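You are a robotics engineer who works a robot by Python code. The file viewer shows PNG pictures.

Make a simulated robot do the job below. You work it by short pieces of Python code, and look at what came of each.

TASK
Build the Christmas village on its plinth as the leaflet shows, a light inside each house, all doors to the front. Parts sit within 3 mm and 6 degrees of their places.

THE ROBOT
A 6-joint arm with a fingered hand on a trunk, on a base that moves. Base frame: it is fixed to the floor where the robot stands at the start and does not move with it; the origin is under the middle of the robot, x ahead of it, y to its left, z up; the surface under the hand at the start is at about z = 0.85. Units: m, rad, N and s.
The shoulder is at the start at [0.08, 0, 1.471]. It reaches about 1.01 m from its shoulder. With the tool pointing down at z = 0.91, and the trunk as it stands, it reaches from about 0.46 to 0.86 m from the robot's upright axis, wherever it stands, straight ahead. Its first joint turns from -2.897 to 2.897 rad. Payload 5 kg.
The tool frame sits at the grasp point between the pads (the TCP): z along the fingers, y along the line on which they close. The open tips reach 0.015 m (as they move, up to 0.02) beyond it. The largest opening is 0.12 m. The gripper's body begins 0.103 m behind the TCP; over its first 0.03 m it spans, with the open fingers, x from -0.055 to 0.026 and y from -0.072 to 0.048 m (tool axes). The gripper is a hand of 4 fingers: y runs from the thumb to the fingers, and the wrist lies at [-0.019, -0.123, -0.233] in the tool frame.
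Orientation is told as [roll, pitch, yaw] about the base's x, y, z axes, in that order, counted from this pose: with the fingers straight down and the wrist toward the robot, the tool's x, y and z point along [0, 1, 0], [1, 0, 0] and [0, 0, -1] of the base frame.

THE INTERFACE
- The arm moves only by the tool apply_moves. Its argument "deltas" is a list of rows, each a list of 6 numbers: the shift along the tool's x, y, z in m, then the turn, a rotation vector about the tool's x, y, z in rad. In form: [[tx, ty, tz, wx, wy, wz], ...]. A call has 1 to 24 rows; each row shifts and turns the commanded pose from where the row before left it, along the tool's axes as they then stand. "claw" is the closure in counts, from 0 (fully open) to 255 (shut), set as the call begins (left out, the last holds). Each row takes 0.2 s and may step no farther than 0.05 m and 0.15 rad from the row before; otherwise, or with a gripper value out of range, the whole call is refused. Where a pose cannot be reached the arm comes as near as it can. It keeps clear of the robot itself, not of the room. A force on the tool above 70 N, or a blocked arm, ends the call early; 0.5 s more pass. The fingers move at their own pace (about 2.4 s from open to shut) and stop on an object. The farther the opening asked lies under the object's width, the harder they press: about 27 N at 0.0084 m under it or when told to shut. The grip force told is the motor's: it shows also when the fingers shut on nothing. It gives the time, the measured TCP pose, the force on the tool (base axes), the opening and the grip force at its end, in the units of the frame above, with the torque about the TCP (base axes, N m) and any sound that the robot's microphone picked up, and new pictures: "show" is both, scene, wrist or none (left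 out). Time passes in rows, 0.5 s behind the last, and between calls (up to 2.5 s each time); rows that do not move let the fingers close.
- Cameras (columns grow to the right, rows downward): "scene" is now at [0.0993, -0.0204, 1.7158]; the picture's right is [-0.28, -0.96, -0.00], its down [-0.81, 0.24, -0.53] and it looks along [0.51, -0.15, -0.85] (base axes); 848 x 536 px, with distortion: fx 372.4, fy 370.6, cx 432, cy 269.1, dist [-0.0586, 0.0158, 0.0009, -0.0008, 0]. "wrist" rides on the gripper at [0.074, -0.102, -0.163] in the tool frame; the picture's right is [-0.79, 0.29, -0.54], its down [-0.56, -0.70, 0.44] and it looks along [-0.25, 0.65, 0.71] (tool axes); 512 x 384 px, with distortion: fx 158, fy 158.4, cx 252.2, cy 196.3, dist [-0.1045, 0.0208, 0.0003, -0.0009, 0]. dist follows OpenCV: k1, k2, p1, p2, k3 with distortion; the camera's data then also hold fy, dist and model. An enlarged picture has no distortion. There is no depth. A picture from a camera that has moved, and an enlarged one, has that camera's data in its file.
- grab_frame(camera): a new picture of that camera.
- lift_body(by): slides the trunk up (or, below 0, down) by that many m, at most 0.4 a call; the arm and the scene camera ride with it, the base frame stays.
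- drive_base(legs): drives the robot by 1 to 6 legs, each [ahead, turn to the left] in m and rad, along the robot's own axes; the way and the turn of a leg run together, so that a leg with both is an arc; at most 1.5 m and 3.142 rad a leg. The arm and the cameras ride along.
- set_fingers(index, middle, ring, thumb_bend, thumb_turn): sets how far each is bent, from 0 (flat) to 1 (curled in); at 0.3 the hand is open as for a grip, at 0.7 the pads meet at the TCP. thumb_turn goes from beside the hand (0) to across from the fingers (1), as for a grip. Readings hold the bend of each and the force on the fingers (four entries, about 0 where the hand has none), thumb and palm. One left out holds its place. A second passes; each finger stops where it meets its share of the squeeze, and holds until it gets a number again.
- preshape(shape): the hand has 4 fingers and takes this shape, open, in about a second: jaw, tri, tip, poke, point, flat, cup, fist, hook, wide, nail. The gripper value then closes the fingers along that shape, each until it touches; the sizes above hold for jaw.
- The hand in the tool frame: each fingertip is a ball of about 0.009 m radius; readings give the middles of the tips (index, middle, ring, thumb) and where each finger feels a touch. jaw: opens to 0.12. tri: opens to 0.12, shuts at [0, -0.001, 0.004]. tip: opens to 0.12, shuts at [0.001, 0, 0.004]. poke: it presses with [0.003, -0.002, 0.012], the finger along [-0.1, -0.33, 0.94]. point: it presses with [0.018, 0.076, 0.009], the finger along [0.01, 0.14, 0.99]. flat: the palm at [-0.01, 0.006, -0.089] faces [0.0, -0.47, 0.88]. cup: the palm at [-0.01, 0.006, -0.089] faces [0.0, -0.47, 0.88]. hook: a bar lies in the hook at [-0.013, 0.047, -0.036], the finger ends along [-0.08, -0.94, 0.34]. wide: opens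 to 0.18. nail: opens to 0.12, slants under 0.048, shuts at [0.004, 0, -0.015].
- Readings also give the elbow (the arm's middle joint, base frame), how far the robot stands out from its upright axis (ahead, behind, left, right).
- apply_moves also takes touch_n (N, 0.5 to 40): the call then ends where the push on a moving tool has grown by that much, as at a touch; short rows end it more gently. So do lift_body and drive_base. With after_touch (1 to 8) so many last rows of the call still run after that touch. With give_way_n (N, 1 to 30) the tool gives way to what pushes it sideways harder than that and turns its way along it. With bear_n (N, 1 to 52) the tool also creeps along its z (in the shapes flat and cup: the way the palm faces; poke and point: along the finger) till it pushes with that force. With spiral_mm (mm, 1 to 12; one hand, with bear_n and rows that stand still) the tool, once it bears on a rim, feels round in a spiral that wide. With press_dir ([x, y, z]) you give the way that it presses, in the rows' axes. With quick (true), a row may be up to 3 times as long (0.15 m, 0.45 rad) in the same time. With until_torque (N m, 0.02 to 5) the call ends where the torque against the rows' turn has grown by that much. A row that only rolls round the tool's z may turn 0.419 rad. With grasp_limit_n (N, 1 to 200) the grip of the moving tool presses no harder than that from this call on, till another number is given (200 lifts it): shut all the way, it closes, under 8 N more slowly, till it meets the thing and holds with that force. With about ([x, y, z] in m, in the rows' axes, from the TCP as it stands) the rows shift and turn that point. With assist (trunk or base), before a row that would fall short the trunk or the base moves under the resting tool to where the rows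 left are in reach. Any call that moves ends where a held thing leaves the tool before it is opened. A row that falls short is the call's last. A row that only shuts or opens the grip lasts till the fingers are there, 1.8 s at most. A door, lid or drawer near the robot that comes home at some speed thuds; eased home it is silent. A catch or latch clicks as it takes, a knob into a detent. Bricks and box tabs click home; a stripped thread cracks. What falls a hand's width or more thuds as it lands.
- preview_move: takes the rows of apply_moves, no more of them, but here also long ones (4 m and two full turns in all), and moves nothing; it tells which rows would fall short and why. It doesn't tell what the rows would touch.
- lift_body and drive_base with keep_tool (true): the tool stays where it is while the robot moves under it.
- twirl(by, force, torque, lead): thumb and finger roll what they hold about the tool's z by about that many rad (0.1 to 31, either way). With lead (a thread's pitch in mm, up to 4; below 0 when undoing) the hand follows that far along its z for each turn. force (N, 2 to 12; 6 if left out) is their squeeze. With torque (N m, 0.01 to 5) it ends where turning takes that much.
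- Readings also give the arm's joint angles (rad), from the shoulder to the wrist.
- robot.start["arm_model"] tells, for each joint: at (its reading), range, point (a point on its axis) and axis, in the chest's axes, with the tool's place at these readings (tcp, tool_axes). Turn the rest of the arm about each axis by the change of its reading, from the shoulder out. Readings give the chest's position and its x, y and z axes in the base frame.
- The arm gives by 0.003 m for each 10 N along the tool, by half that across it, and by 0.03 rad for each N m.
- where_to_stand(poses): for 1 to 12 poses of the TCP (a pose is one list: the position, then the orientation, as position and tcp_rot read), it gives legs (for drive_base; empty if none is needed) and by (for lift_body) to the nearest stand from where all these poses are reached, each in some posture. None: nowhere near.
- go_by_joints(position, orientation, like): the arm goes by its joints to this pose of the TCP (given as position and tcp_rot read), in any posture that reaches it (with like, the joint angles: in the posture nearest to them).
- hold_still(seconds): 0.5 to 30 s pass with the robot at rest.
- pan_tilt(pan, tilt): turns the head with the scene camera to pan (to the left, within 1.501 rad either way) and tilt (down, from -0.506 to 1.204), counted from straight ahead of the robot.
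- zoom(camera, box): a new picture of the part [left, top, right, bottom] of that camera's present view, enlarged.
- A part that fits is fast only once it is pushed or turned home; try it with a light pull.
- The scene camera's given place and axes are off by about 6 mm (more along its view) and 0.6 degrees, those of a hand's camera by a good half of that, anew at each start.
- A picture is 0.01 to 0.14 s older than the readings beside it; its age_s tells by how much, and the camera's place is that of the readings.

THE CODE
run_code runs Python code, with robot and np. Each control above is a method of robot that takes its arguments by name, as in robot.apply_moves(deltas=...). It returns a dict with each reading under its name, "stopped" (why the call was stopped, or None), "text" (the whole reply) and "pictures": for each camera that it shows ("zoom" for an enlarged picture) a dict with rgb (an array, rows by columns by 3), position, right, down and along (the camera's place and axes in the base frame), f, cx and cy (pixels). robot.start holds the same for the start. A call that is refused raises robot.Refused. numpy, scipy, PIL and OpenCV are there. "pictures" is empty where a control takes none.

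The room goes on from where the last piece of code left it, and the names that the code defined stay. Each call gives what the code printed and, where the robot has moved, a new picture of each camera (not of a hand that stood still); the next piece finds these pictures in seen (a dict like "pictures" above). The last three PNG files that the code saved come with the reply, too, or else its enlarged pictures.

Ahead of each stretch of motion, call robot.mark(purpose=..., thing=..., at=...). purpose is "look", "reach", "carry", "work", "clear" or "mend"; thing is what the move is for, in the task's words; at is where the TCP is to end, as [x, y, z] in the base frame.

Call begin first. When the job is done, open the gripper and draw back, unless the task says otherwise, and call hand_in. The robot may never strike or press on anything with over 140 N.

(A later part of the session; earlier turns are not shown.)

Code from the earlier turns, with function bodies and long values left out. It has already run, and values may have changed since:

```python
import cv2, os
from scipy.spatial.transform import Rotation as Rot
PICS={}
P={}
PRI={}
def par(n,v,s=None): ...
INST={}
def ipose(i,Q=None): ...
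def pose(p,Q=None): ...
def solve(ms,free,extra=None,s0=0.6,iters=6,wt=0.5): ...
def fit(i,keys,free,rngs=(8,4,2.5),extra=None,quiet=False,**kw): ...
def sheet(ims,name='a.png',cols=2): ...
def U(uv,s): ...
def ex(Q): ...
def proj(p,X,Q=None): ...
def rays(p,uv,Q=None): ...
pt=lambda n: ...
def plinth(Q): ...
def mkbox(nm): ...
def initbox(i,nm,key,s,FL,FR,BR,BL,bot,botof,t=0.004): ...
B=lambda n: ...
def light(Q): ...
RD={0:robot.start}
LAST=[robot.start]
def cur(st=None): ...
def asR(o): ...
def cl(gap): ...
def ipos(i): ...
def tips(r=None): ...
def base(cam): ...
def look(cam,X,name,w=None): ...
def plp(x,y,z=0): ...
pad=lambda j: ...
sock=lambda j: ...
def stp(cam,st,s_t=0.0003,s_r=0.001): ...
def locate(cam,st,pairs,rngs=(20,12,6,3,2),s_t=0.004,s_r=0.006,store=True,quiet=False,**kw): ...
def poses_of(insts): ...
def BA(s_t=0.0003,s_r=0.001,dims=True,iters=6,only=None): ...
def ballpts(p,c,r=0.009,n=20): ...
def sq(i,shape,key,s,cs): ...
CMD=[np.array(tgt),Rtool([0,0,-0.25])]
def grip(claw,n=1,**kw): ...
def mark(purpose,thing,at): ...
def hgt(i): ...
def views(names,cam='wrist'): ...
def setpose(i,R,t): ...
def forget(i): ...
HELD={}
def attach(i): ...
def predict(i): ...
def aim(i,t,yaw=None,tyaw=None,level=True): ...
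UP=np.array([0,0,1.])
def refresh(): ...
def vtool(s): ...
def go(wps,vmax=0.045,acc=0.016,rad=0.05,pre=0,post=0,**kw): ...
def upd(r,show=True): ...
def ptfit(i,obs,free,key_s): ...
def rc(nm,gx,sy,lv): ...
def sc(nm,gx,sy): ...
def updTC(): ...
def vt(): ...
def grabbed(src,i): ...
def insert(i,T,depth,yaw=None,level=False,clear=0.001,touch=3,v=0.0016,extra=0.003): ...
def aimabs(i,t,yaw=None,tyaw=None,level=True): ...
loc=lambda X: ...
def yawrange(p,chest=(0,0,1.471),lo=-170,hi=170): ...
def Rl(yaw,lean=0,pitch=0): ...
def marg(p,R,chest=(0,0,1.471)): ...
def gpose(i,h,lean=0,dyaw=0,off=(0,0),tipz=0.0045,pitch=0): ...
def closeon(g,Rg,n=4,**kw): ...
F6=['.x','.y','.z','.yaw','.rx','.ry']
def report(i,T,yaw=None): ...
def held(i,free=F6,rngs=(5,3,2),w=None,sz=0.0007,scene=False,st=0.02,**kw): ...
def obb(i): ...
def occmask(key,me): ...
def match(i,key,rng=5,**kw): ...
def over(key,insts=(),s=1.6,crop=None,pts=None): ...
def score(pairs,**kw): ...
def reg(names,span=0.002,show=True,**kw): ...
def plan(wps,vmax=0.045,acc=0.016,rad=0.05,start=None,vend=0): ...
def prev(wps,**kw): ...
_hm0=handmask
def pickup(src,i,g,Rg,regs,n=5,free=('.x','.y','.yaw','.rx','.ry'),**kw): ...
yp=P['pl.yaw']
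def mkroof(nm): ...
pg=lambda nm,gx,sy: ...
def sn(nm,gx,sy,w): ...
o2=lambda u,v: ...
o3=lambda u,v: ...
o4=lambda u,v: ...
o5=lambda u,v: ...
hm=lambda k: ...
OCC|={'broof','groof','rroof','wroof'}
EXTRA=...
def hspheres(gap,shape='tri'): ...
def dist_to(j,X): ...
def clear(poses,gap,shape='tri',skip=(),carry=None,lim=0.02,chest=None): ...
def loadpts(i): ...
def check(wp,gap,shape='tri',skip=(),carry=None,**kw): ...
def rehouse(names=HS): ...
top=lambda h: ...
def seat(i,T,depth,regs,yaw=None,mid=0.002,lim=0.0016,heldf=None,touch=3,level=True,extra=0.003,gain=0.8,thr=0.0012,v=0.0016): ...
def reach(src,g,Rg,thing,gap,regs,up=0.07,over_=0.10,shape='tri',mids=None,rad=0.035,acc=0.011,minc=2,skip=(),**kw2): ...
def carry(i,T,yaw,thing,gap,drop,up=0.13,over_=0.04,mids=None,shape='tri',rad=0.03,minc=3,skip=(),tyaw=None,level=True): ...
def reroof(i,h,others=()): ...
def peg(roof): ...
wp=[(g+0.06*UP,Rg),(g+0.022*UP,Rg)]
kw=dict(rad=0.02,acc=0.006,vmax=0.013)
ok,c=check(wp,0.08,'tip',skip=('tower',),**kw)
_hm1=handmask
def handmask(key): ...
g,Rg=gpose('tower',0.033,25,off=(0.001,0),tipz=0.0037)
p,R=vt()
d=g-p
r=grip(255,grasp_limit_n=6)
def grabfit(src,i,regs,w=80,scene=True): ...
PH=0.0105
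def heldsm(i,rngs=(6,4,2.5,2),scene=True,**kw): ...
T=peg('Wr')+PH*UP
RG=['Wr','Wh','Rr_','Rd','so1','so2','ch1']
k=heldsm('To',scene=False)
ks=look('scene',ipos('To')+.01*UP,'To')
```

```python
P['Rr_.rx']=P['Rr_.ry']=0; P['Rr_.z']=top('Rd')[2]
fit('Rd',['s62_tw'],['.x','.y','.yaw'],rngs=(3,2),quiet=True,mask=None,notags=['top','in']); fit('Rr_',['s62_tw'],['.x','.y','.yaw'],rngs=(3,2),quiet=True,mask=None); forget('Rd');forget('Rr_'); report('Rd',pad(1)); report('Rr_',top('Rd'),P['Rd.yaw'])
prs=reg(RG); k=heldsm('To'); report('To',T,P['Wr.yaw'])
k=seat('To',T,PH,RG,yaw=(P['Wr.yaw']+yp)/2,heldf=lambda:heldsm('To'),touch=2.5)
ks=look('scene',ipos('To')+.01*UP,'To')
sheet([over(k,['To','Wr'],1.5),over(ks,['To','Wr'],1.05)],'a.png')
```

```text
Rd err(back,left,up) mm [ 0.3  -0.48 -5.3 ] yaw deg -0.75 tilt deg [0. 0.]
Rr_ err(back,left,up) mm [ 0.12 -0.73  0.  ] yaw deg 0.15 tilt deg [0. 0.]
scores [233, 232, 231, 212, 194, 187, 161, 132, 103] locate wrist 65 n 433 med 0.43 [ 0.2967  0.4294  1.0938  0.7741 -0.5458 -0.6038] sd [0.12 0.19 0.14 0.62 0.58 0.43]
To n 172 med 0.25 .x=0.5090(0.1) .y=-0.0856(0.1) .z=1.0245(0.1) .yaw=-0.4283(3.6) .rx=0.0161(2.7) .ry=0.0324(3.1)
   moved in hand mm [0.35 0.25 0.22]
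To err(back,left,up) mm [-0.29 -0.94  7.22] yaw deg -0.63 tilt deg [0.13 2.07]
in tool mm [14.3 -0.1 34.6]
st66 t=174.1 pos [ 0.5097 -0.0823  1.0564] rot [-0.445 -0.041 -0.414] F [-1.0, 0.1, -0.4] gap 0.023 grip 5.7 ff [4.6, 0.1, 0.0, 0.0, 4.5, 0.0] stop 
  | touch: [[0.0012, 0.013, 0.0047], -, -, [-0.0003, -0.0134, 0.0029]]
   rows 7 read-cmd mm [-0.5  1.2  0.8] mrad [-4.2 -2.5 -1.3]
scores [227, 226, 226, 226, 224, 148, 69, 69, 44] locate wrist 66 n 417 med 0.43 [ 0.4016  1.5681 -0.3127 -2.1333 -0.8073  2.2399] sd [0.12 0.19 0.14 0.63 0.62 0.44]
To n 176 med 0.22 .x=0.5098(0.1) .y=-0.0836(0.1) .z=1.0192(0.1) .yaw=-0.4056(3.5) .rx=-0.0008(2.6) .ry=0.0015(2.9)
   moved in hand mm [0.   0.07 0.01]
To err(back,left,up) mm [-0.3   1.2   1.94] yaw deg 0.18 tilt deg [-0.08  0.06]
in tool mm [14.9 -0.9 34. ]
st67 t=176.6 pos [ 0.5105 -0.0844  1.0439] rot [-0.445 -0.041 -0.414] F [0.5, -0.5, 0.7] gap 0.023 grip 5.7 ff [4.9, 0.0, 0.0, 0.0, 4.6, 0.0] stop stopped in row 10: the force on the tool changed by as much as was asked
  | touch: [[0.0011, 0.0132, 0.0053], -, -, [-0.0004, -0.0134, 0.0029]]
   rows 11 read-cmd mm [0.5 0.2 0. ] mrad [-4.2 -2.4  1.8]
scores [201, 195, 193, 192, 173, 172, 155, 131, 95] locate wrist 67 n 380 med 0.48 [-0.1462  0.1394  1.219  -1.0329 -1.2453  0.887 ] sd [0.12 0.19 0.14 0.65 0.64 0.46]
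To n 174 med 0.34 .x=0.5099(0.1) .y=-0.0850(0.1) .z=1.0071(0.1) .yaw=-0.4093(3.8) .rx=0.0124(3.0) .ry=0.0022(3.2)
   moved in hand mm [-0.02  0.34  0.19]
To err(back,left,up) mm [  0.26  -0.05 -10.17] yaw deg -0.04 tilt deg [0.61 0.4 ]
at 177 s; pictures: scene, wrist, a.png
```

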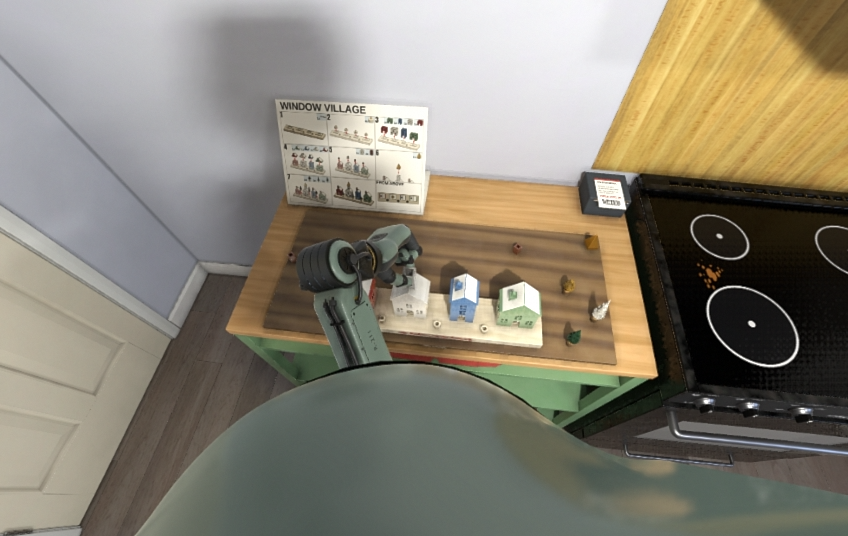

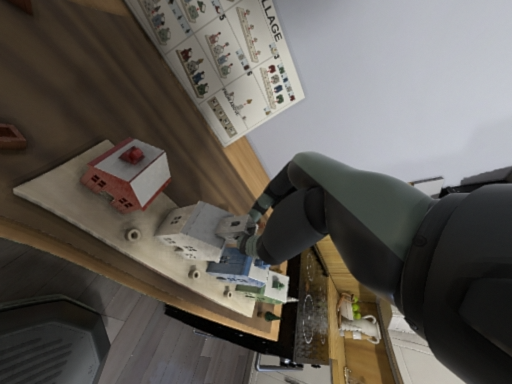

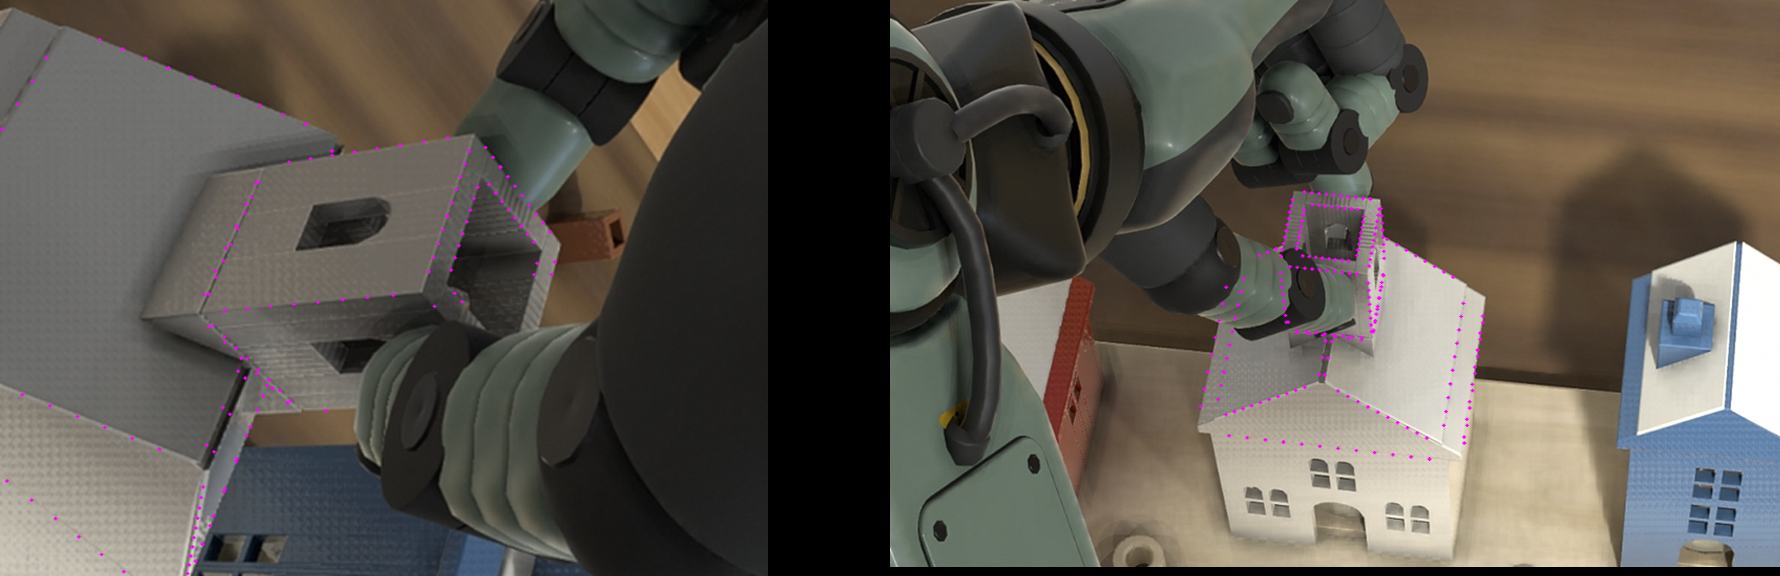

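```python
del HELD['To']
CHG=0.0195
g,Rg=gpose('ch1',CHG,20,off=(0.0005,0),tipz=0.0037)
prs,d=reach('ch1',g,Rg,'first chimney',0.040,['ch3','Rd','so1'],up=0.04,over_=0.055,shape='tip',mids=[(np.array([0.575,0.135,1.05]),Rl(-0.5,20))],rad=[0.02,0.06,0.03],acc=0.009)
ks=look('scene',ipos('To')+.01*UP,'To')
sheet([over(prs[0][1],['ch1'],1.4),over(ks,['To','Wr'],1)],'a.png')
```

```text
14 every row is in reach
clearance {'To': (6, 'thumb', 0), 'Wr': (12, 'thumb', 0), 'pl': (11, 'fing', 13)}
st68 t=181.1 pos [0.5716 0.1335 0.8858] rot [-0.347  0.001 -0.808] F [0.2, -0.5, -0.1] gap 0.0399 grip 0.0 ff [0.0, 0.0, 0.0, 0.0, 0.1, 0.0] stop 
   rows 15 read-cmd mm [-1.5 -1.4 -0.3] mrad [ 2.2 -0.8 -2.1]
scores [132, 128, 125, 125, 85, 68, 57, 48, 44] locate wrist 68 n 223 med 0.34 [-0.1188  0.0352 -0.1565 -1.2995  1.2721  0.3759] sd [0.46 0.48 0.2  2.1  2.31 0.48]
g-vt [0.7261 0.5194 0.1241] [ 0.3546 -0.3946  2.7644]
at 181 s; pictures: scene, wrist, a.png
```

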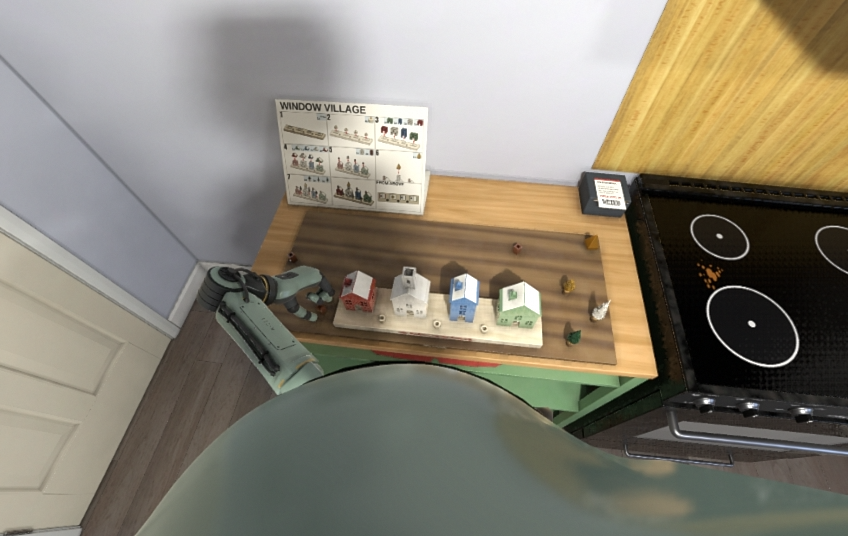

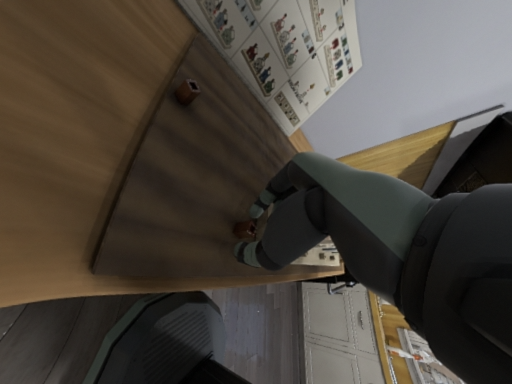

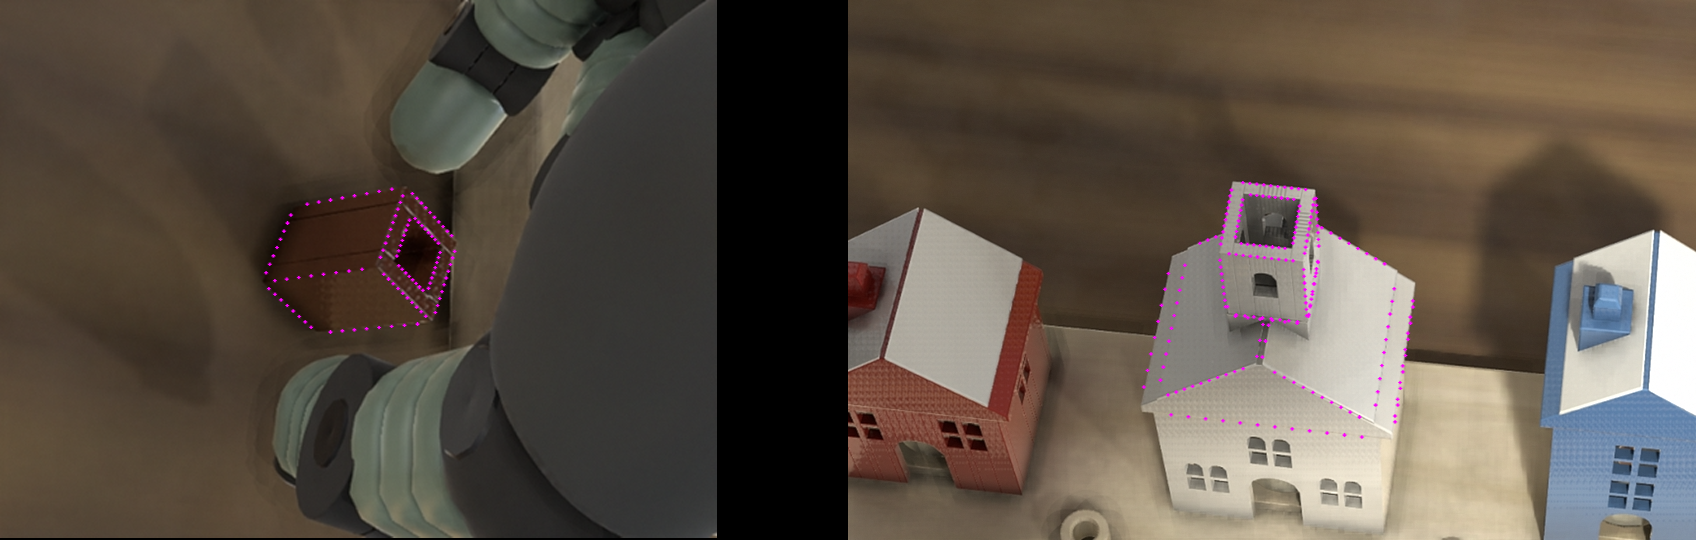

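```python
P['To.rx']=P['To.ry']=0; P['To.z']=peg('Wr')[2]; fit('To',[ks],['.x','.y','.yaw'],rngs=(3,2),quiet=True); forget('To'); report('To',peg('Wr'),P['Wr.yaw'])
r=grip(255,grasp_limit_n=5); assert r['grip_force']>2 and r['finger_gap']>0.008
k0=grabfit('ch1','C1',['ch3','so1'],w=70)
T=peg('Rr_')+PH*UP
carry('C1',T+0.006*UP,P['Rr_.yaw'],'first chimney',0.016,0.0165,up=0.055,over_=0.025,shape='tip',level=False,mids=lambda p,R:[(np.array([0.575,0.115,1.02]),Rl(-0.5,20))],rad=[0.03,0.05,0.015],minc=1)
RG=['Rr_','Rd','Wh','so1','so2','ch3']
prs=reg(RG); k=heldsm('C1',scene=False); report('C1',T,P['Rr_.yaw'])
ks=look('scene',ipos('C1')+.01*UP,'C1')
sheet([over(k,['C1','Rr_'],1.5),over(ks,['C1','Rr_'],1.05)],'a.png')
```

```text
To err(back,left,up) mm [ 0.9  -0.35  0.  ] yaw deg 0.75 tilt deg [0. 0.]
st69 t=183.0 pos [0.5717 0.1335 0.8855] rot [-0.347  0.001 -0.808] F [-0.3, -0.1, -0.2] gap 0.0107 grip 4.6 ff [5.0, 0.0, 0.0, 0.0, 5.1, 0.0] stop 
  | mean force: [0.04, 0.2, 0.25] | touch: [[0.0023, 0.0052, 0.0053], -, -, [0.0, -0.0111, 0.0025]]
   tips [[0.0024, 0.0122, 0.0046], [-0.012, -0.0042, -0.0625], [-0.0332, -0.0073, -0.0724], [0.0004, -0.0184, 0.0031]]
scores [78, 77, 77, 58, 41, 41, 39, 31, 25] locate wrist 69 n 112 med 0.23 [ 0.1667  0.9738 -0.5995  0.4822  1.125   0.0305] sd [0.59 0.62 0.57 2.55 2.46 2.5 ]
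C1 n 53 med 0.30 .x=0.5719(0.1) .y=0.1345(0.2) .yaw=-0.7989(9.3) .rx=0.0175(7.9) .ry=-0.0121(6.6)
  shift [0.0249 0.0444 0.    ] 0.007069479115521693
in tool mm [ 8.3 -0.6 20.7]
10 every row is in reach
clearance {'Rr_': (6, 'load', 10), 'pl': (16, 'fing', 0)}
st70 t=185.4 pos [0.5657 0.047  1.0149] rot [-0.349  0.001 -0.423] F [-0.1, 0.5, -0.7] gap 0.0106 grip 5.0 ff [5.1, 0.0, 0.0, 0.0, 5.0, 0.1] stop 
  | touch: [[0.0021, 0.0049, 0.0048], -, -, [-0.0007, -0.0114, 0.0036]]
   rows 10 read-cmd mm [-0.3  0.4 -1.9] mrad [ 0.3  1.7 -4.3]
scores [176, 175, 174, 174, 173, 173, 170, 169, 98] locate wrist 70 n 344 med 0.40 [ 0.807   0.2731 -0.2915 -0.6118 -3.1019  0.803 ] sd [0.23 0.22 0.12 0.65 0.86 0.29]
C1 n 54 med 0.23 .x=0.5656(0.3) .y=0.0459(0.7) .z=0.9925(0.7) .yaw=-0.3827(11.2) .rx=0.0111(9.4) .ry=0.0032(8.5)
   moved in hand mm [ 0.36 -0.2   0.54]
C1 err(back,left,up) mm [-0.22 -0.88  4.58] yaw deg 1.60 tilt deg [0.52 0.42]
at 185 s; pictures: scene, wrist, a.png
```

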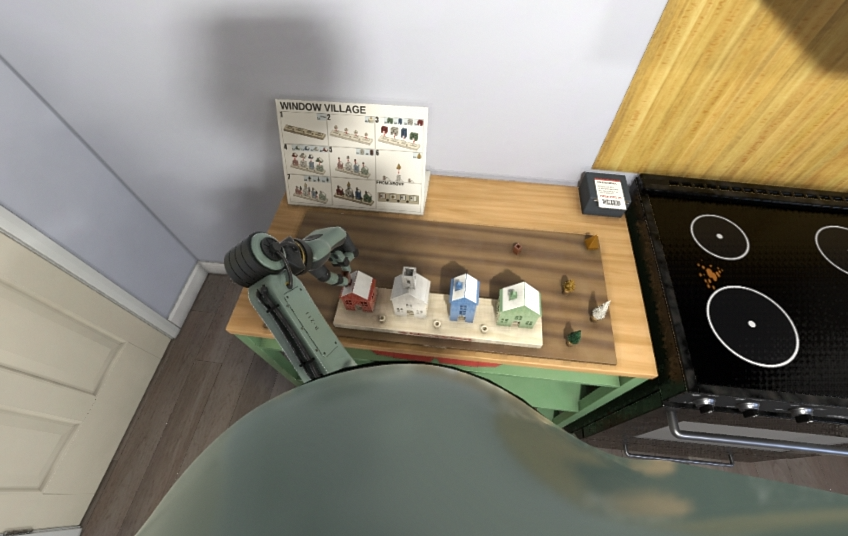

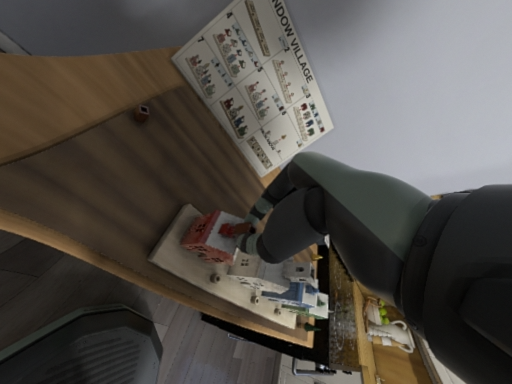

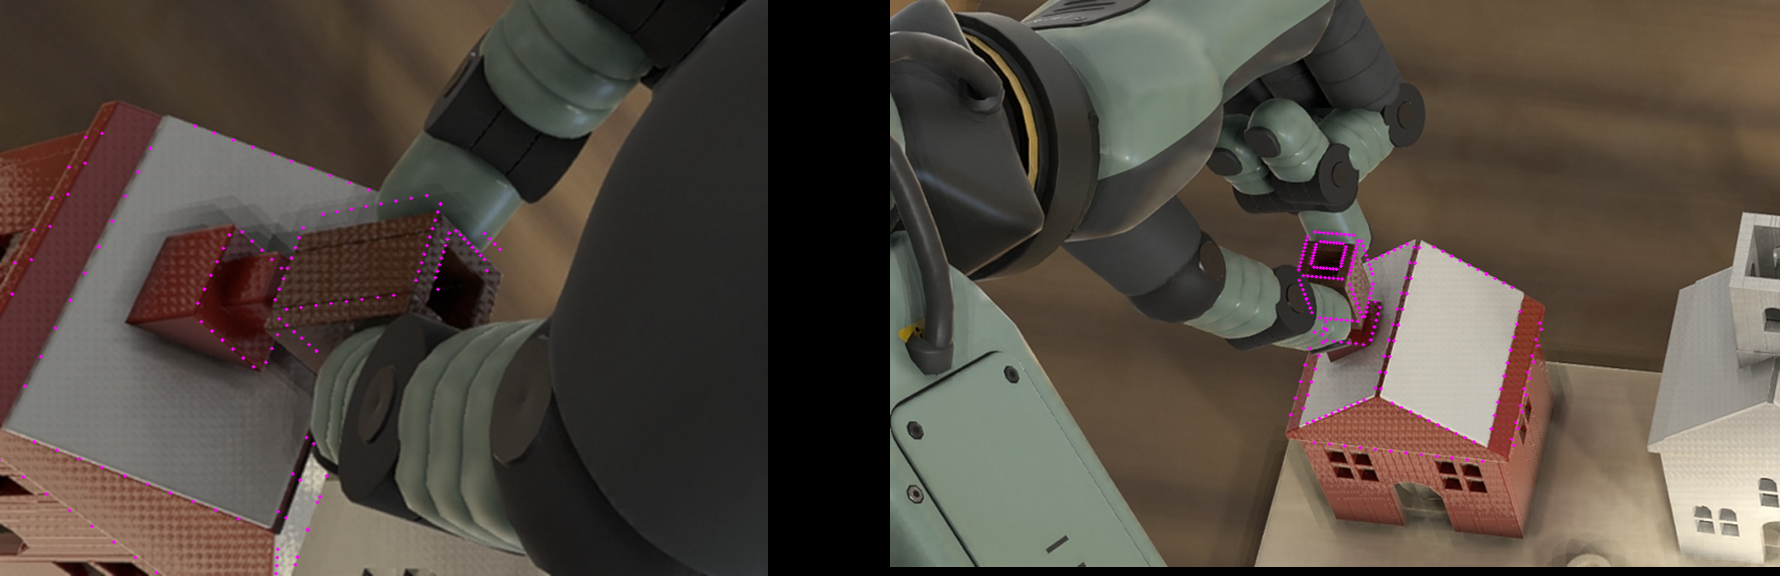

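```python
def occmask(key,me):
    p=PICS[key]; o,_=pose(p); hm=handmask(key) if p['cam']=='wrist' else _hm0(key)
    def m(uv,X):
        ok=hm(uv,X)
        for j in OCC:
            if j==me: continue
            lo,hi=obb(j); R,t=ipose(j); a=(o-t)@R; d=(X-o)@R; d=np.where(abs(d)<1e-12,1e-12,d)
            if INST[j]=='L':
                A=d[:,0]**2+d[:,1]**2;Bq=a[0]*d[:,0]+a[1]*d[:,1];C=a[0]**2+a[1]**2-.0183**2; D=Bq*Bq-A*C; s=np.sqrt(np.maximum(D,0))
                z1,z2=(0-a[2])/d[:,2],(.0175-a[2])/d[:,2]
                t0=np.maximum((-Bq-s)/A,np.minimum(z1,z2)); t1=np.minimum((-Bq+s)/A,np.maximum(z1,z2)); hit=(D>0)&(t0<t1)&(t0<.995)
            else:
                if INST[j][0]=='R': hi=hi*[1,.75,.55]; lo=lo*[1,.75,1]
                u=(lo-.0004-a)/d; v=(hi+.0004-a)/d; t0=np.minimum(u,v).max(1); t1=np.maximum(u,v).min(1); hit=(t0<t1)&(t0<.99)&(t1>0)
            ok&=~hit
        return ok
    return m
def heldsm(i,scene=True,multi=True,w=70,free=F6,**kw):
    predict(i); X=ipos(i)+hgt(i)/2*UP; ks=[look('wrist',X,i,w=w)]+([look('scene',X,i,w=90)] if scene else [])
    R0_,t0=ipose(i); Rt=vt()[1]; res=[]
    PRI[i+'.z']=(t0[2],0.001);PRI[i+'.rx']=(P[i+'.rx'],.06);PRI[i+'.ry']=(P[i+'.ry'],.06)
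    for dx,dy in ([(0,0),(0,-1.5),(0,-3),(0,1.5),(1.5,0),(-1.5,0),(1.5,-2),(-1.5,-2)] if multi else [(0,0)]):
        setpose(i,R0_,t0+Rt@np.array([dx,dy,0])*1e-3); fit(i,ks,free,rngs=(6,4,2.5),quiet=True,**kw); res.append((score([(i,k) for k in ks],**kw),ipose(i)))
    res.sort(key=lambda a:-a[0]); setpose(i,*res[0][1]); print('hs',[int(a[0]) for a in res],end=' ')
    fit(i,ks,free,rngs=(2.5,2),**kw); forget(i); del PRI[i+'.z']; print('   moved in hand mm',np.round((ipos(i)-t0)*1000,2)); heldsm.ks=ks; return ks[0]
k=heldsm('C1'); report('C1',T,P['Rr_.yaw'])
sheet([over(k,['C1','Rr_'],1.5),over(heldsm.ks[1],['C1','Rr_'],1.05)],'a.png')
```

```text
hs [80, 78, 57, 55, 46, 43, 43, 30] C1 n 134 med 0.36 .x=0.5626(0.1) .y=0.0472(0.1) .z=0.9930(0.1) .yaw=-0.3725(5.9) .rx=0.0002(3.9) .ry=-0.0072(5.3)
   moved in hand mm [-2.56  1.13  1.03]
C1 err(back,left,up) mm [-3.43 -0.8   5.08] yaw deg 2.18 tilt deg [ 0.17 -0.38]
at 185 s; pictures: a.png
```

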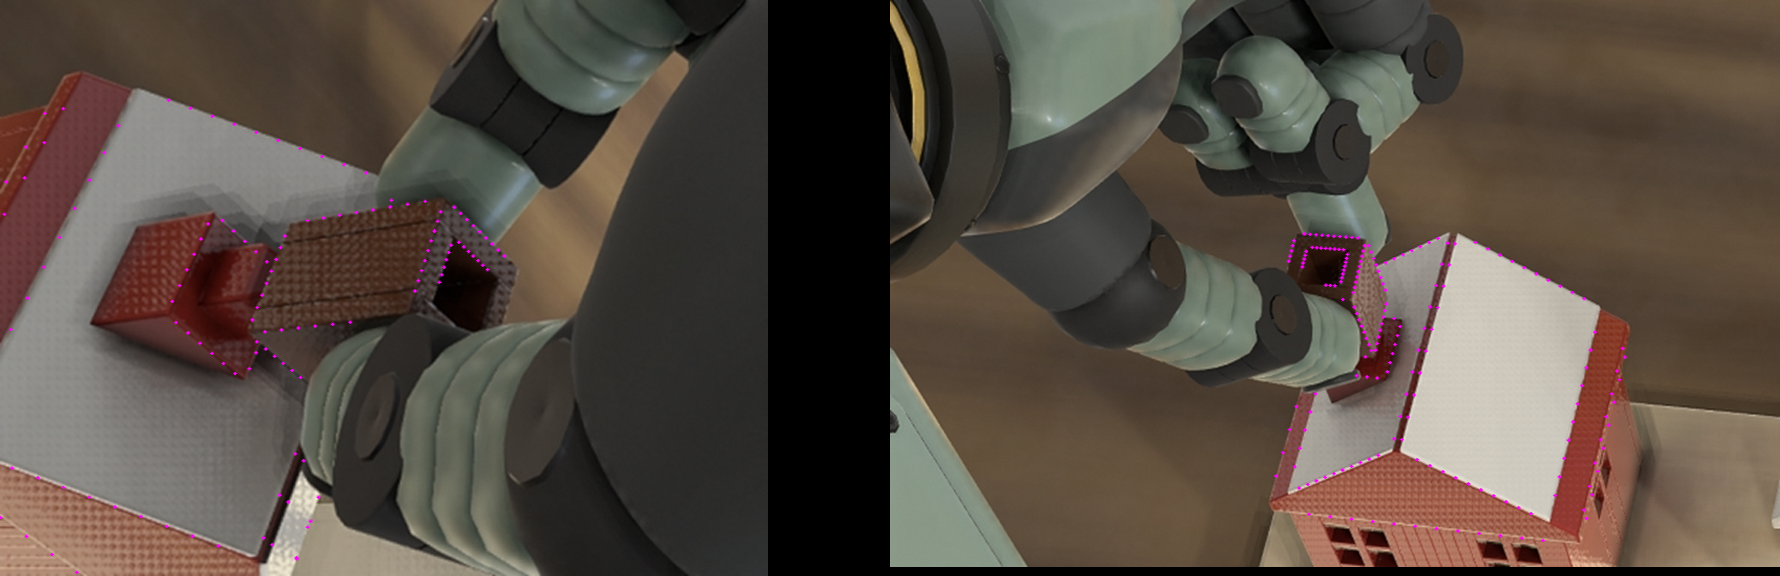

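```python
k=seat('C1',T,PH,RG,yaw=(P['Rr_.yaw']+yp)/2,heldf=lambda:heldsm('C1'),touch=2.5,gain=0.85)
sheet([over(k,['C1','Rr_'],1.3),over(heldsm.ks[1],['C1','Rr_'],.92)],'a.png')
```

```text
in tool mm [ 6.5 -2.8 21. ]
st71 t=186.9 pos [0.5692 0.0477 1.0136] rot [-0.349  0.008 -0.45 ] F [-0.1, -0.4, 0.3] gap 0.011 grip 4.9 ff [5.3, 0.0, 0.0, 0.0, 5.2, 0.1] stop 
  | touch: [[0.0018, 0.0049, 0.0051], -, -, [0.0002, -0.0109, 0.0031]]
   rows 6 read-cmd mm [ 0.1  1.7 -0.1] mrad [3.4 0.7 1.5]
scores [177, 176, 176, 176, 174, 163, 162, 161, 137] locate wrist 71 n 351 med 0.40 [ 0.6855  0.1661  0.18    0.9998 -1.472  -1.2917] sd [0.24 0.21 0.12 0.65 0.88 0.3 ]
hs [90, 89, 87, 54, 46, 35, 27, 24] C1 n 145 med 0.33 .x=0.5663(0.1) .y=0.0482(0.1) .z=0.9921(0.1) .yaw=-0.4423(5.9) .rx=0.0095(3.9) .ry=0.0110(4.9)
   moved in hand mm [ 0.14  0.33 -0.17]
C1 err(back,left,up) mm [-0.46  1.51  4.21] yaw deg -2.12 tilt deg [0.25 0.79]
in tool mm [ 6.6 -2.7 20.5]
st72 t=191.2 pos [0.5707 0.0465 0.9991] rot [-0.35   0.008 -0.415] F [0.8, -0.5, 0.6] gap 0.0115 grip 5.1 ff [5.5, 0.0, 0.0, 0.0, 5.4, 0.0] stop stopped in row 18: the force on the tool changed by as much as was asked
  | touch: [[0.0019, 0.0049, 0.0041], -, -, [0.0005, -0.011, 0.0026]]
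   rows 18 read-cmd mm [1.6 1.8 0. ] mrad [ 2.4  1.2 -0.5]
scores [165, 165, 164, 161, 160, 134, 81, 48, 41] locate wrist 72 n 341 med 0.45 [ 0.9758  1.634  -0.108   0.8206 -1.2957 -1.4494] sd [0.24 0.21 0.11 0.66 0.91 0.29]
hs [84, 67, 61, 45, 43, 32, 30, 29] C1 n 127 med 0.27 .x=0.5658(0.1) .y=0.0466(0.1) .z=0.9777(0.1) .yaw=-0.3970(6.2) .rx=0.0017(4.1) .ry=0.0109(5.5)
   moved in hand mm [-0.16  0.08  0.46]
C1 err(back,left,up) mm [ -0.31  -0.12 -10.26] yaw deg 0.48 tilt deg [-0.16  0.61]
at 191 s; pictures: scene, wrist, a.png
```

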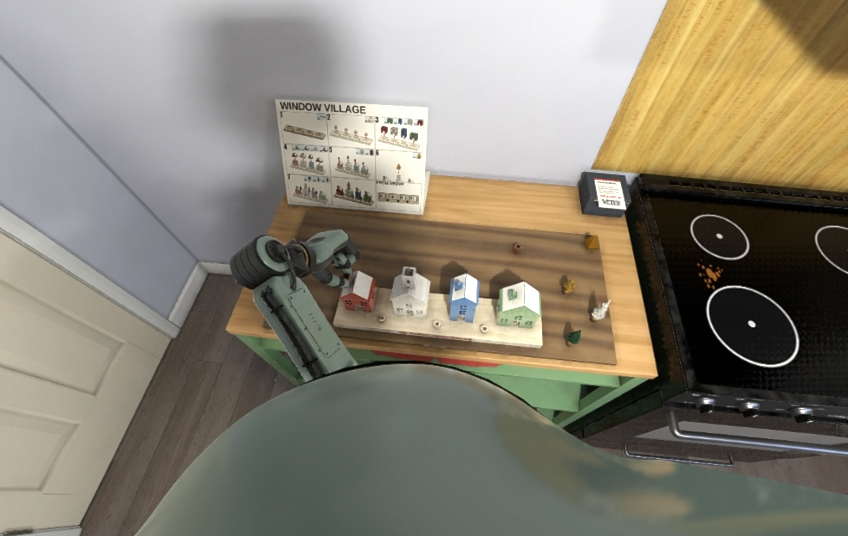

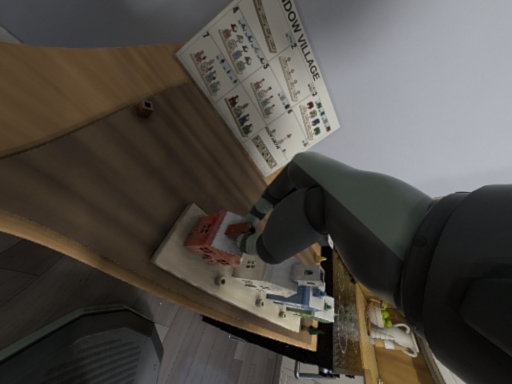

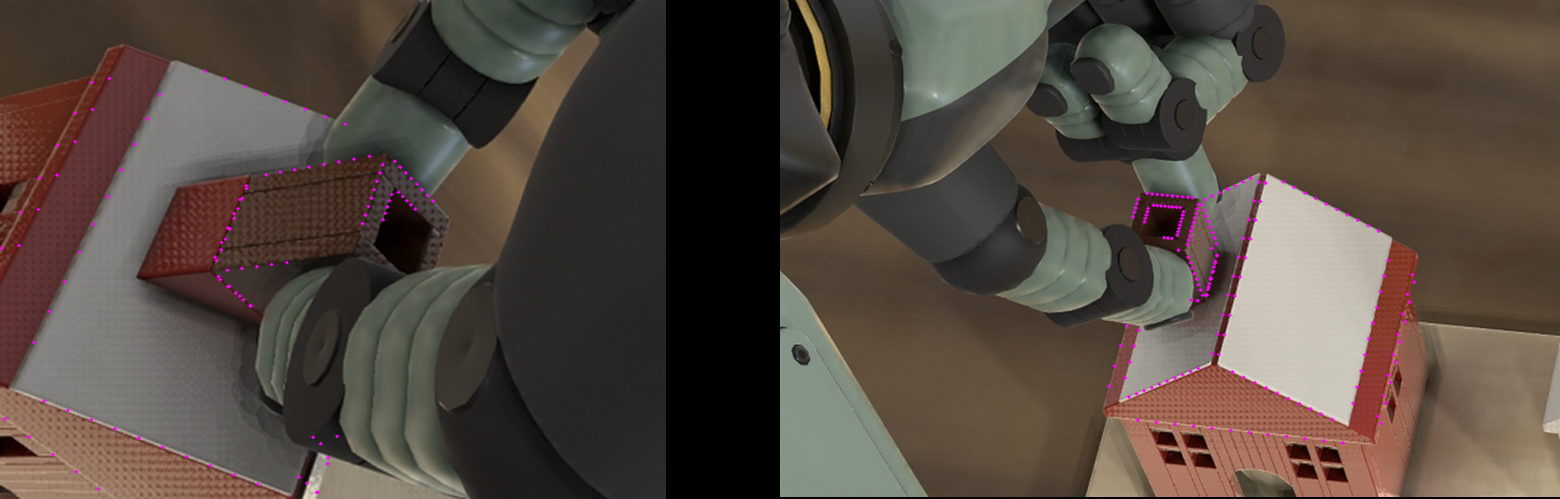

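```python
del HELD['C1']
P['ch3.yaw']+=np.pi/2
forget('ch3')
g,Rg=gpose('ch3',CHG,25,off=(0.002,0),tipz=0.0037)
prs,d=reach('ch3',g,Rg,'second chimney',0.036,['Rd','Rr_'],up=0.045,over_=0.10,shape='tip',rad=[0.02,0.05],acc=0.009)
def small(src,i,g,Rg,regs,lim=5):
    p,R=vt(); d=g-p; assert np.linalg.norm(d)<0.005
    if np.linalg.norm(d)>0.0012: r=closeon(g,Rg,5,grasp_limit_n=lim)
    else: r=grip(255,grasp_limit_n=lim)
    assert r['grip_force']>2 and r['finger_gap']>0.008,r['text']
    if regs: reg(regs)
    INST[i]=INST[src]; setpose(i,*ipose(src)); OCC.discard(src); attach(i); OCC.add(i)
    k=heldsm(i,scene=False); attach(i); return k
ks=look('scene',ipos('C1')+.01*UP,'C1')
k0=small('ch3','C3',g,Rg,None)
sheet([over(k0,['C3'],1.3),over(ks,['C1','Rr_'],.92)],'a.png')
```

```text
15 every row is in reach
clearance {'Rr_': (-2, 'fing', 0), 'C1': (5, 'thumb', 0)}
Traceback (most recent call last):
  File "code83", line 6, in <module>
    prs,d=reach('ch3',g,Rg,'second chimney',0.036,['Rd','Rr_'],up=0.045,over_=0.10,shape='tip',rad=[0.02,0.05],acc=0.009)
          ~~~~~^^^^^^^^^^^^^^^^^^^^^^^^^^^^^^^^^^^^^^^^^^^^^^^^^^^^^^^^^^^^^^^^^^^^^^^^^^^^^^^^^^^^^^^^^^^^^^^^^^^^^^^^^^
  File "code67", line 6, in reach
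    ok,c=check(wp,gap,shape,skip=(src,)+tuple(skip),**kw); assert ok and all(v[0]>minc for v in c.values())
                                                                  ^^^^^^^^^^^^^^^^^^^^^^^^^^^^^^^^^^^^^^^^^
AssertionError
at 191 s; pictures: scene, wrist
```

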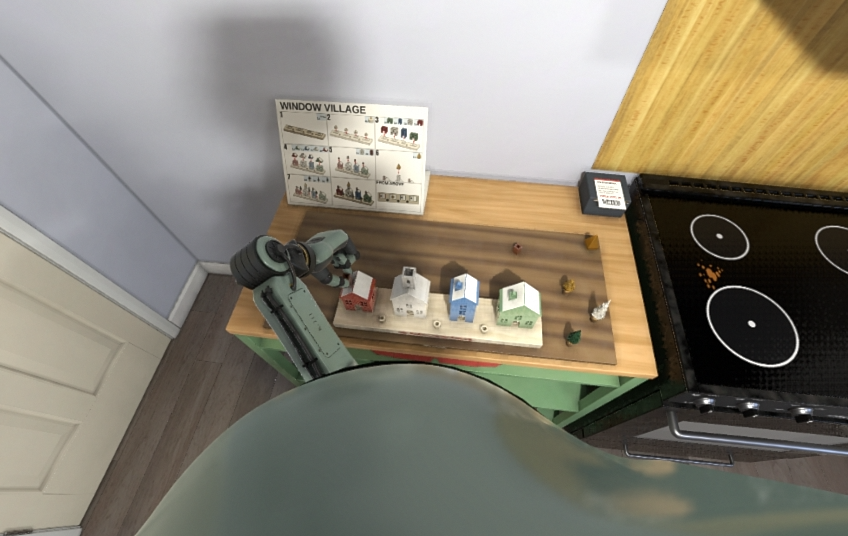

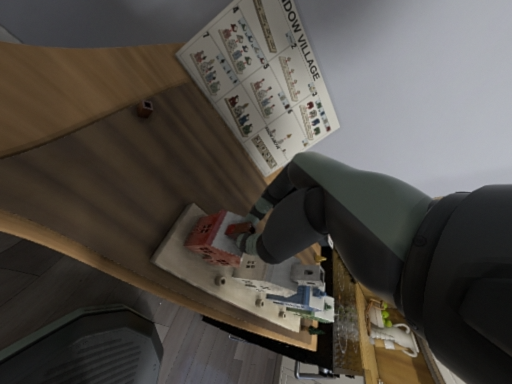

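```python
_dist0=dist_to
def dist_to(j,X):
    if j in EXTRA or j=='pl' or INST[j][0]!='R': return _dist0(j,X)
    s=INST[j]; R,t=ipose(j); a=(X-t)@R; bx=lambda lo,hi:np.linalg.norm(np.maximum(np.maximum(np.array(lo)-a,a-np.array(hi)),0),axis=1)
    k=P['R.k']; sl=(a[:,2]-(P[s+'.h']+.001-k*abs(a[:,1])))/np.hypot(1,k); h=P[s+'.pb']/2
    return np.minimum(np.maximum(bx([-.029,-P[s+'.W']/2,0],[.029,P[s+'.W']/2,P[s+'.h']+.001]),sl),bx([-h,P[s+'.py']-h,0],[h,P[s+'.py']+h,P[s+'.pz']+.005]))
prs,d=reach('ch3',g,Rg,'second chimney',0.036,['Rd','Rr_'],up=0.045,over_=0.10,shape='tip',rad=[0.02,0.05],acc=0.009,minc=1)
def small(src,i,g,Rg,regs,lim=5):
    p,R=vt(); d=g-p; assert np.linalg.norm(d)<0.005
    if np.linalg.norm(d)>0.0012: r=closeon(g,Rg,5,grasp_limit_n=lim)
    else: r=grip(255,grasp_limit_n=lim)
    assert r['grip_force']>2 and r['finger_gap']>0.008,r['text']
    if regs: reg(regs)
    INST[i]=INST[src]; setpose(i,*ipose(src)); OCC.discard(src); attach(i); OCC.add(i)
    k=heldsm(i,scene=False); attach(i); return k
ks=look('scene',ipos('C1')+.01*UP,'C1')
k0=small('ch3','C3',g,Rg,None)
sheet([over(k0,['C3'],1.3),over(ks,['C1','Rr_'],.92)],'a.png')
```

```text
15 every row is in reach
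clearance {'Rr_': (8, 'fing', 0), 'C1': (5, 'thumb', 0)}
st73 t=195.7 pos [0.7534 0.1939 0.886 ] rot [-0.439  0.003  0.47 ] F [-0.4, -0.4, 0.2] gap 0.0377 grip 0.1 ff [0.0, 0.1, 0.0, 0.0, 0.0, 0.0] stop 
   rows 16 read-cmd mm [ 1.8  1.1 -0. ] mrad [-3.7  1.5  0.2]
scores [66, 65, 65, 65, 43, 40, 24, 20, 18] locate wrist 73 n 96 med 0.24 [-0.0766 -0.4445 -0.8484 -0.0664  0.3092 -1.5151] sd [0.53 0.55 0.62 2.65 2.57 2.62]
g-vt [-2.6479 -1.1971  1.1535] [ 5.2887  0.2831 -0.4127]
corr [-2.6479 -1.1971  1.1535] [ 5.2887  0.2831 -0.4127]
st74 t=197.4 pos [0.7495 0.1933 0.887 ] rot [-0.432 -0.006  0.468] F [0.4, -0.4, 0.7] gap 0.0138 grip 4.6 ff [3.9, 0.0, 0.0, 0.0, 3.9, 0.1] stop 
  | mean force: [-0.13, 0.07, 0.31] | touch: [[0.0012, 0.0096, 0.0041], -, -, [0.0007, -0.0073, 0.0034]]
   rows 6 read-cmd mm [ 0.6  1.7 -0.2] mrad [ 1.3 -3.7 -1.4]
in tool mm [ 7.3 -0.5 22.9]
hs [17, 14, 13, 12, 12, 12, 11, 10] C3 n 39 med 0.51 .x=0.7524(0.7) .y=0.1892(0.4) .z=0.8629(0.7) .yaw=0.5279(16.3) .rx=0.0184(8.7) .ry=0.0288(18.5)
   moved in hand mm [ 1.91 -1.27 -0.3 ]
in tool mm [ 5.6  0.6 24. ]
at 197 s; pictures: scene, wrist, a.png
```

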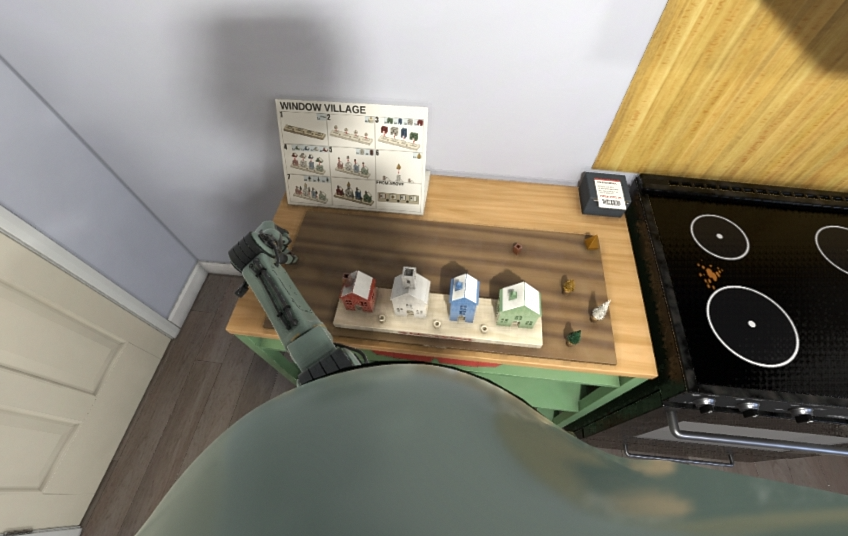

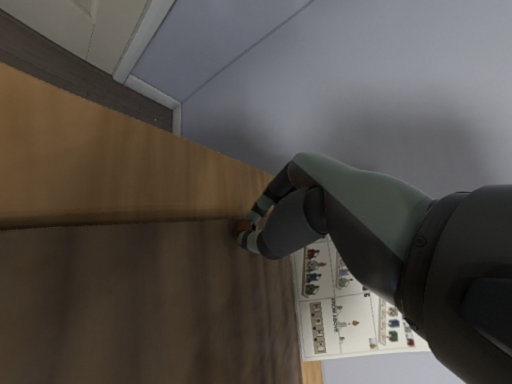

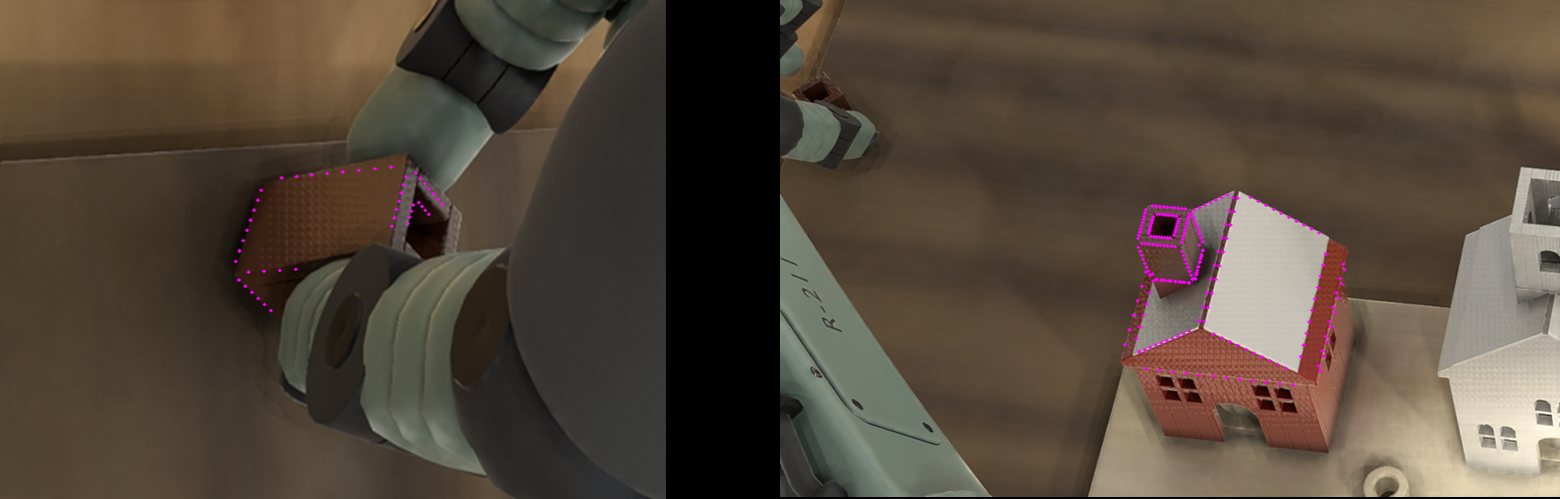

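```python
import re
def touches(r=None):
    r=r or LAST[0]; l=[x for x in r['text'].split('\n') if x.startswith('touch')]
    return [np.array(eval(s)) for s in re.findall(r'\[-?\d[^\[\]]*\]',l[0])] if l else []
def heldsm(i,scene=True,w=70,free=F6,wide=False,**kw):
    predict(i); X=ipos(i)+hgt(i)/2*UP; ks=[look('wrist',X,i,w=w)]+([look('scene',X,i,w=90)] if scene else [])
    R0_,t0=ipose(i); pt,Rt=vt(); res=[]; tc=touches(); c=pt+Rt@np.array([0,0,.004])
    PRI[i+'.z']=(t0[2],0.001);PRI[i+'.rx']=(P[i+'.rx'],.1);PRI[i+'.ry']=(P[i+'.ry'],.1)
    ax=t0+R0_[:,2]*((c-t0)@R0_[:,2]); dy0=(np.mean([t[1] for t in tc]) if len(tc)==2 else 0)-((ax-pt)@Rt)[1]
    S=[(0,0,0,0),(0,dy0*1e3,0,0),(0,-1.5,0,0),(0,1.5,0,0),(1.5,0,0,0),(-1.5,0,0,0)]
    if wide: S+=[(dx,dy0*1e3,a,b) for dx in (-1,1) for a in (-.1,-.05,0,.05,.1) for b in (-.06,0,.06)]
    hx=np.cross(Rt[:,1],[0,0,-1.]); hx/=np.linalg.norm(hx)
    for dx,dy,a,b in S:
        dR=Rot.from_rotvec(a*hx+b*Rt[:,1]).as_matrix()
        setpose(i,dR@R0_,ax+dR@(t0-ax)+(hx*dx+Rt[:,1]*dy)*1e-3); fit(i,ks,free,rngs=(6,4,2.5),quiet=True,**kw); res.append((score([(i,k) for k in ks],**kw),ipose(i)))
    res.sort(key=lambda a:-a[0]); setpose(i,*res[0][1]); print('hs',[int(a[0]) for a in res[:8]],end=' ')
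    fit(i,ks,free,rngs=(2.5,2),**kw); forget(i); del PRI[i+'.z']; print('   moved in hand mm',np.round((ipos(i)-t0)*1000,2)); heldsm.ks=ks; return ks[0]
setpose('C3',*ipose('ch3')); attach('C3')
k0=heldsm('C3',scene=False,wide=True); attach('C3'); print(np.degrees([P['C3.rx'],P['C3.ry'],P['C3.yaw']-P['ch3.yaw']]))
sheet([over(k0,['C3'],1.5)],'a.png')
```

```text
in tool mm [ 7.3 -0.5 22.9]
hs [21, 21, 20, 20, 19, 18, 18, 18] C3 n 47 med 0.42 .x=0.7509(0.6) .y=0.1907(0.3) .z=0.8632(0.6) .yaw=0.5458(14.1) .rx=0.0361(8.4) .ry=0.1102(17.2)
   moved in hand mm [0.39 0.17 0.09]
in tool mm [ 7.2 -0.1 22.8]
[2.0665 6.3143 4.3513]
at 197 s; pictures: a.png
```

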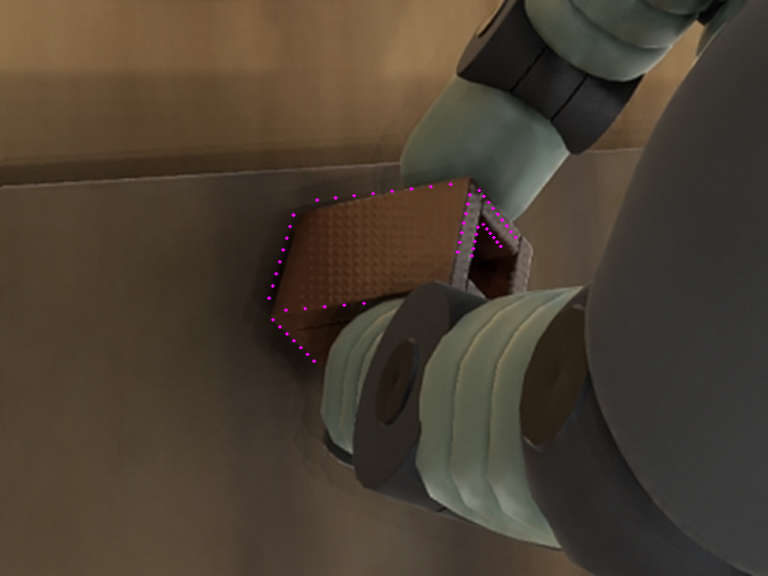

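```python
k1=look('wrist',ipos('C3')+.013*UP,'C3z',w=50)
im=cv2.resize(PICS[k1]['rgb'],None,fx=2,fy=2,interpolation=cv2.INTER_CUBIC); im=(np.clip((im/255.)**0.6*1.25,0,1)*255).astype(np.uint8); sheet([im],'a.png')
```

```text
at 197 s; pictures: a.png
```

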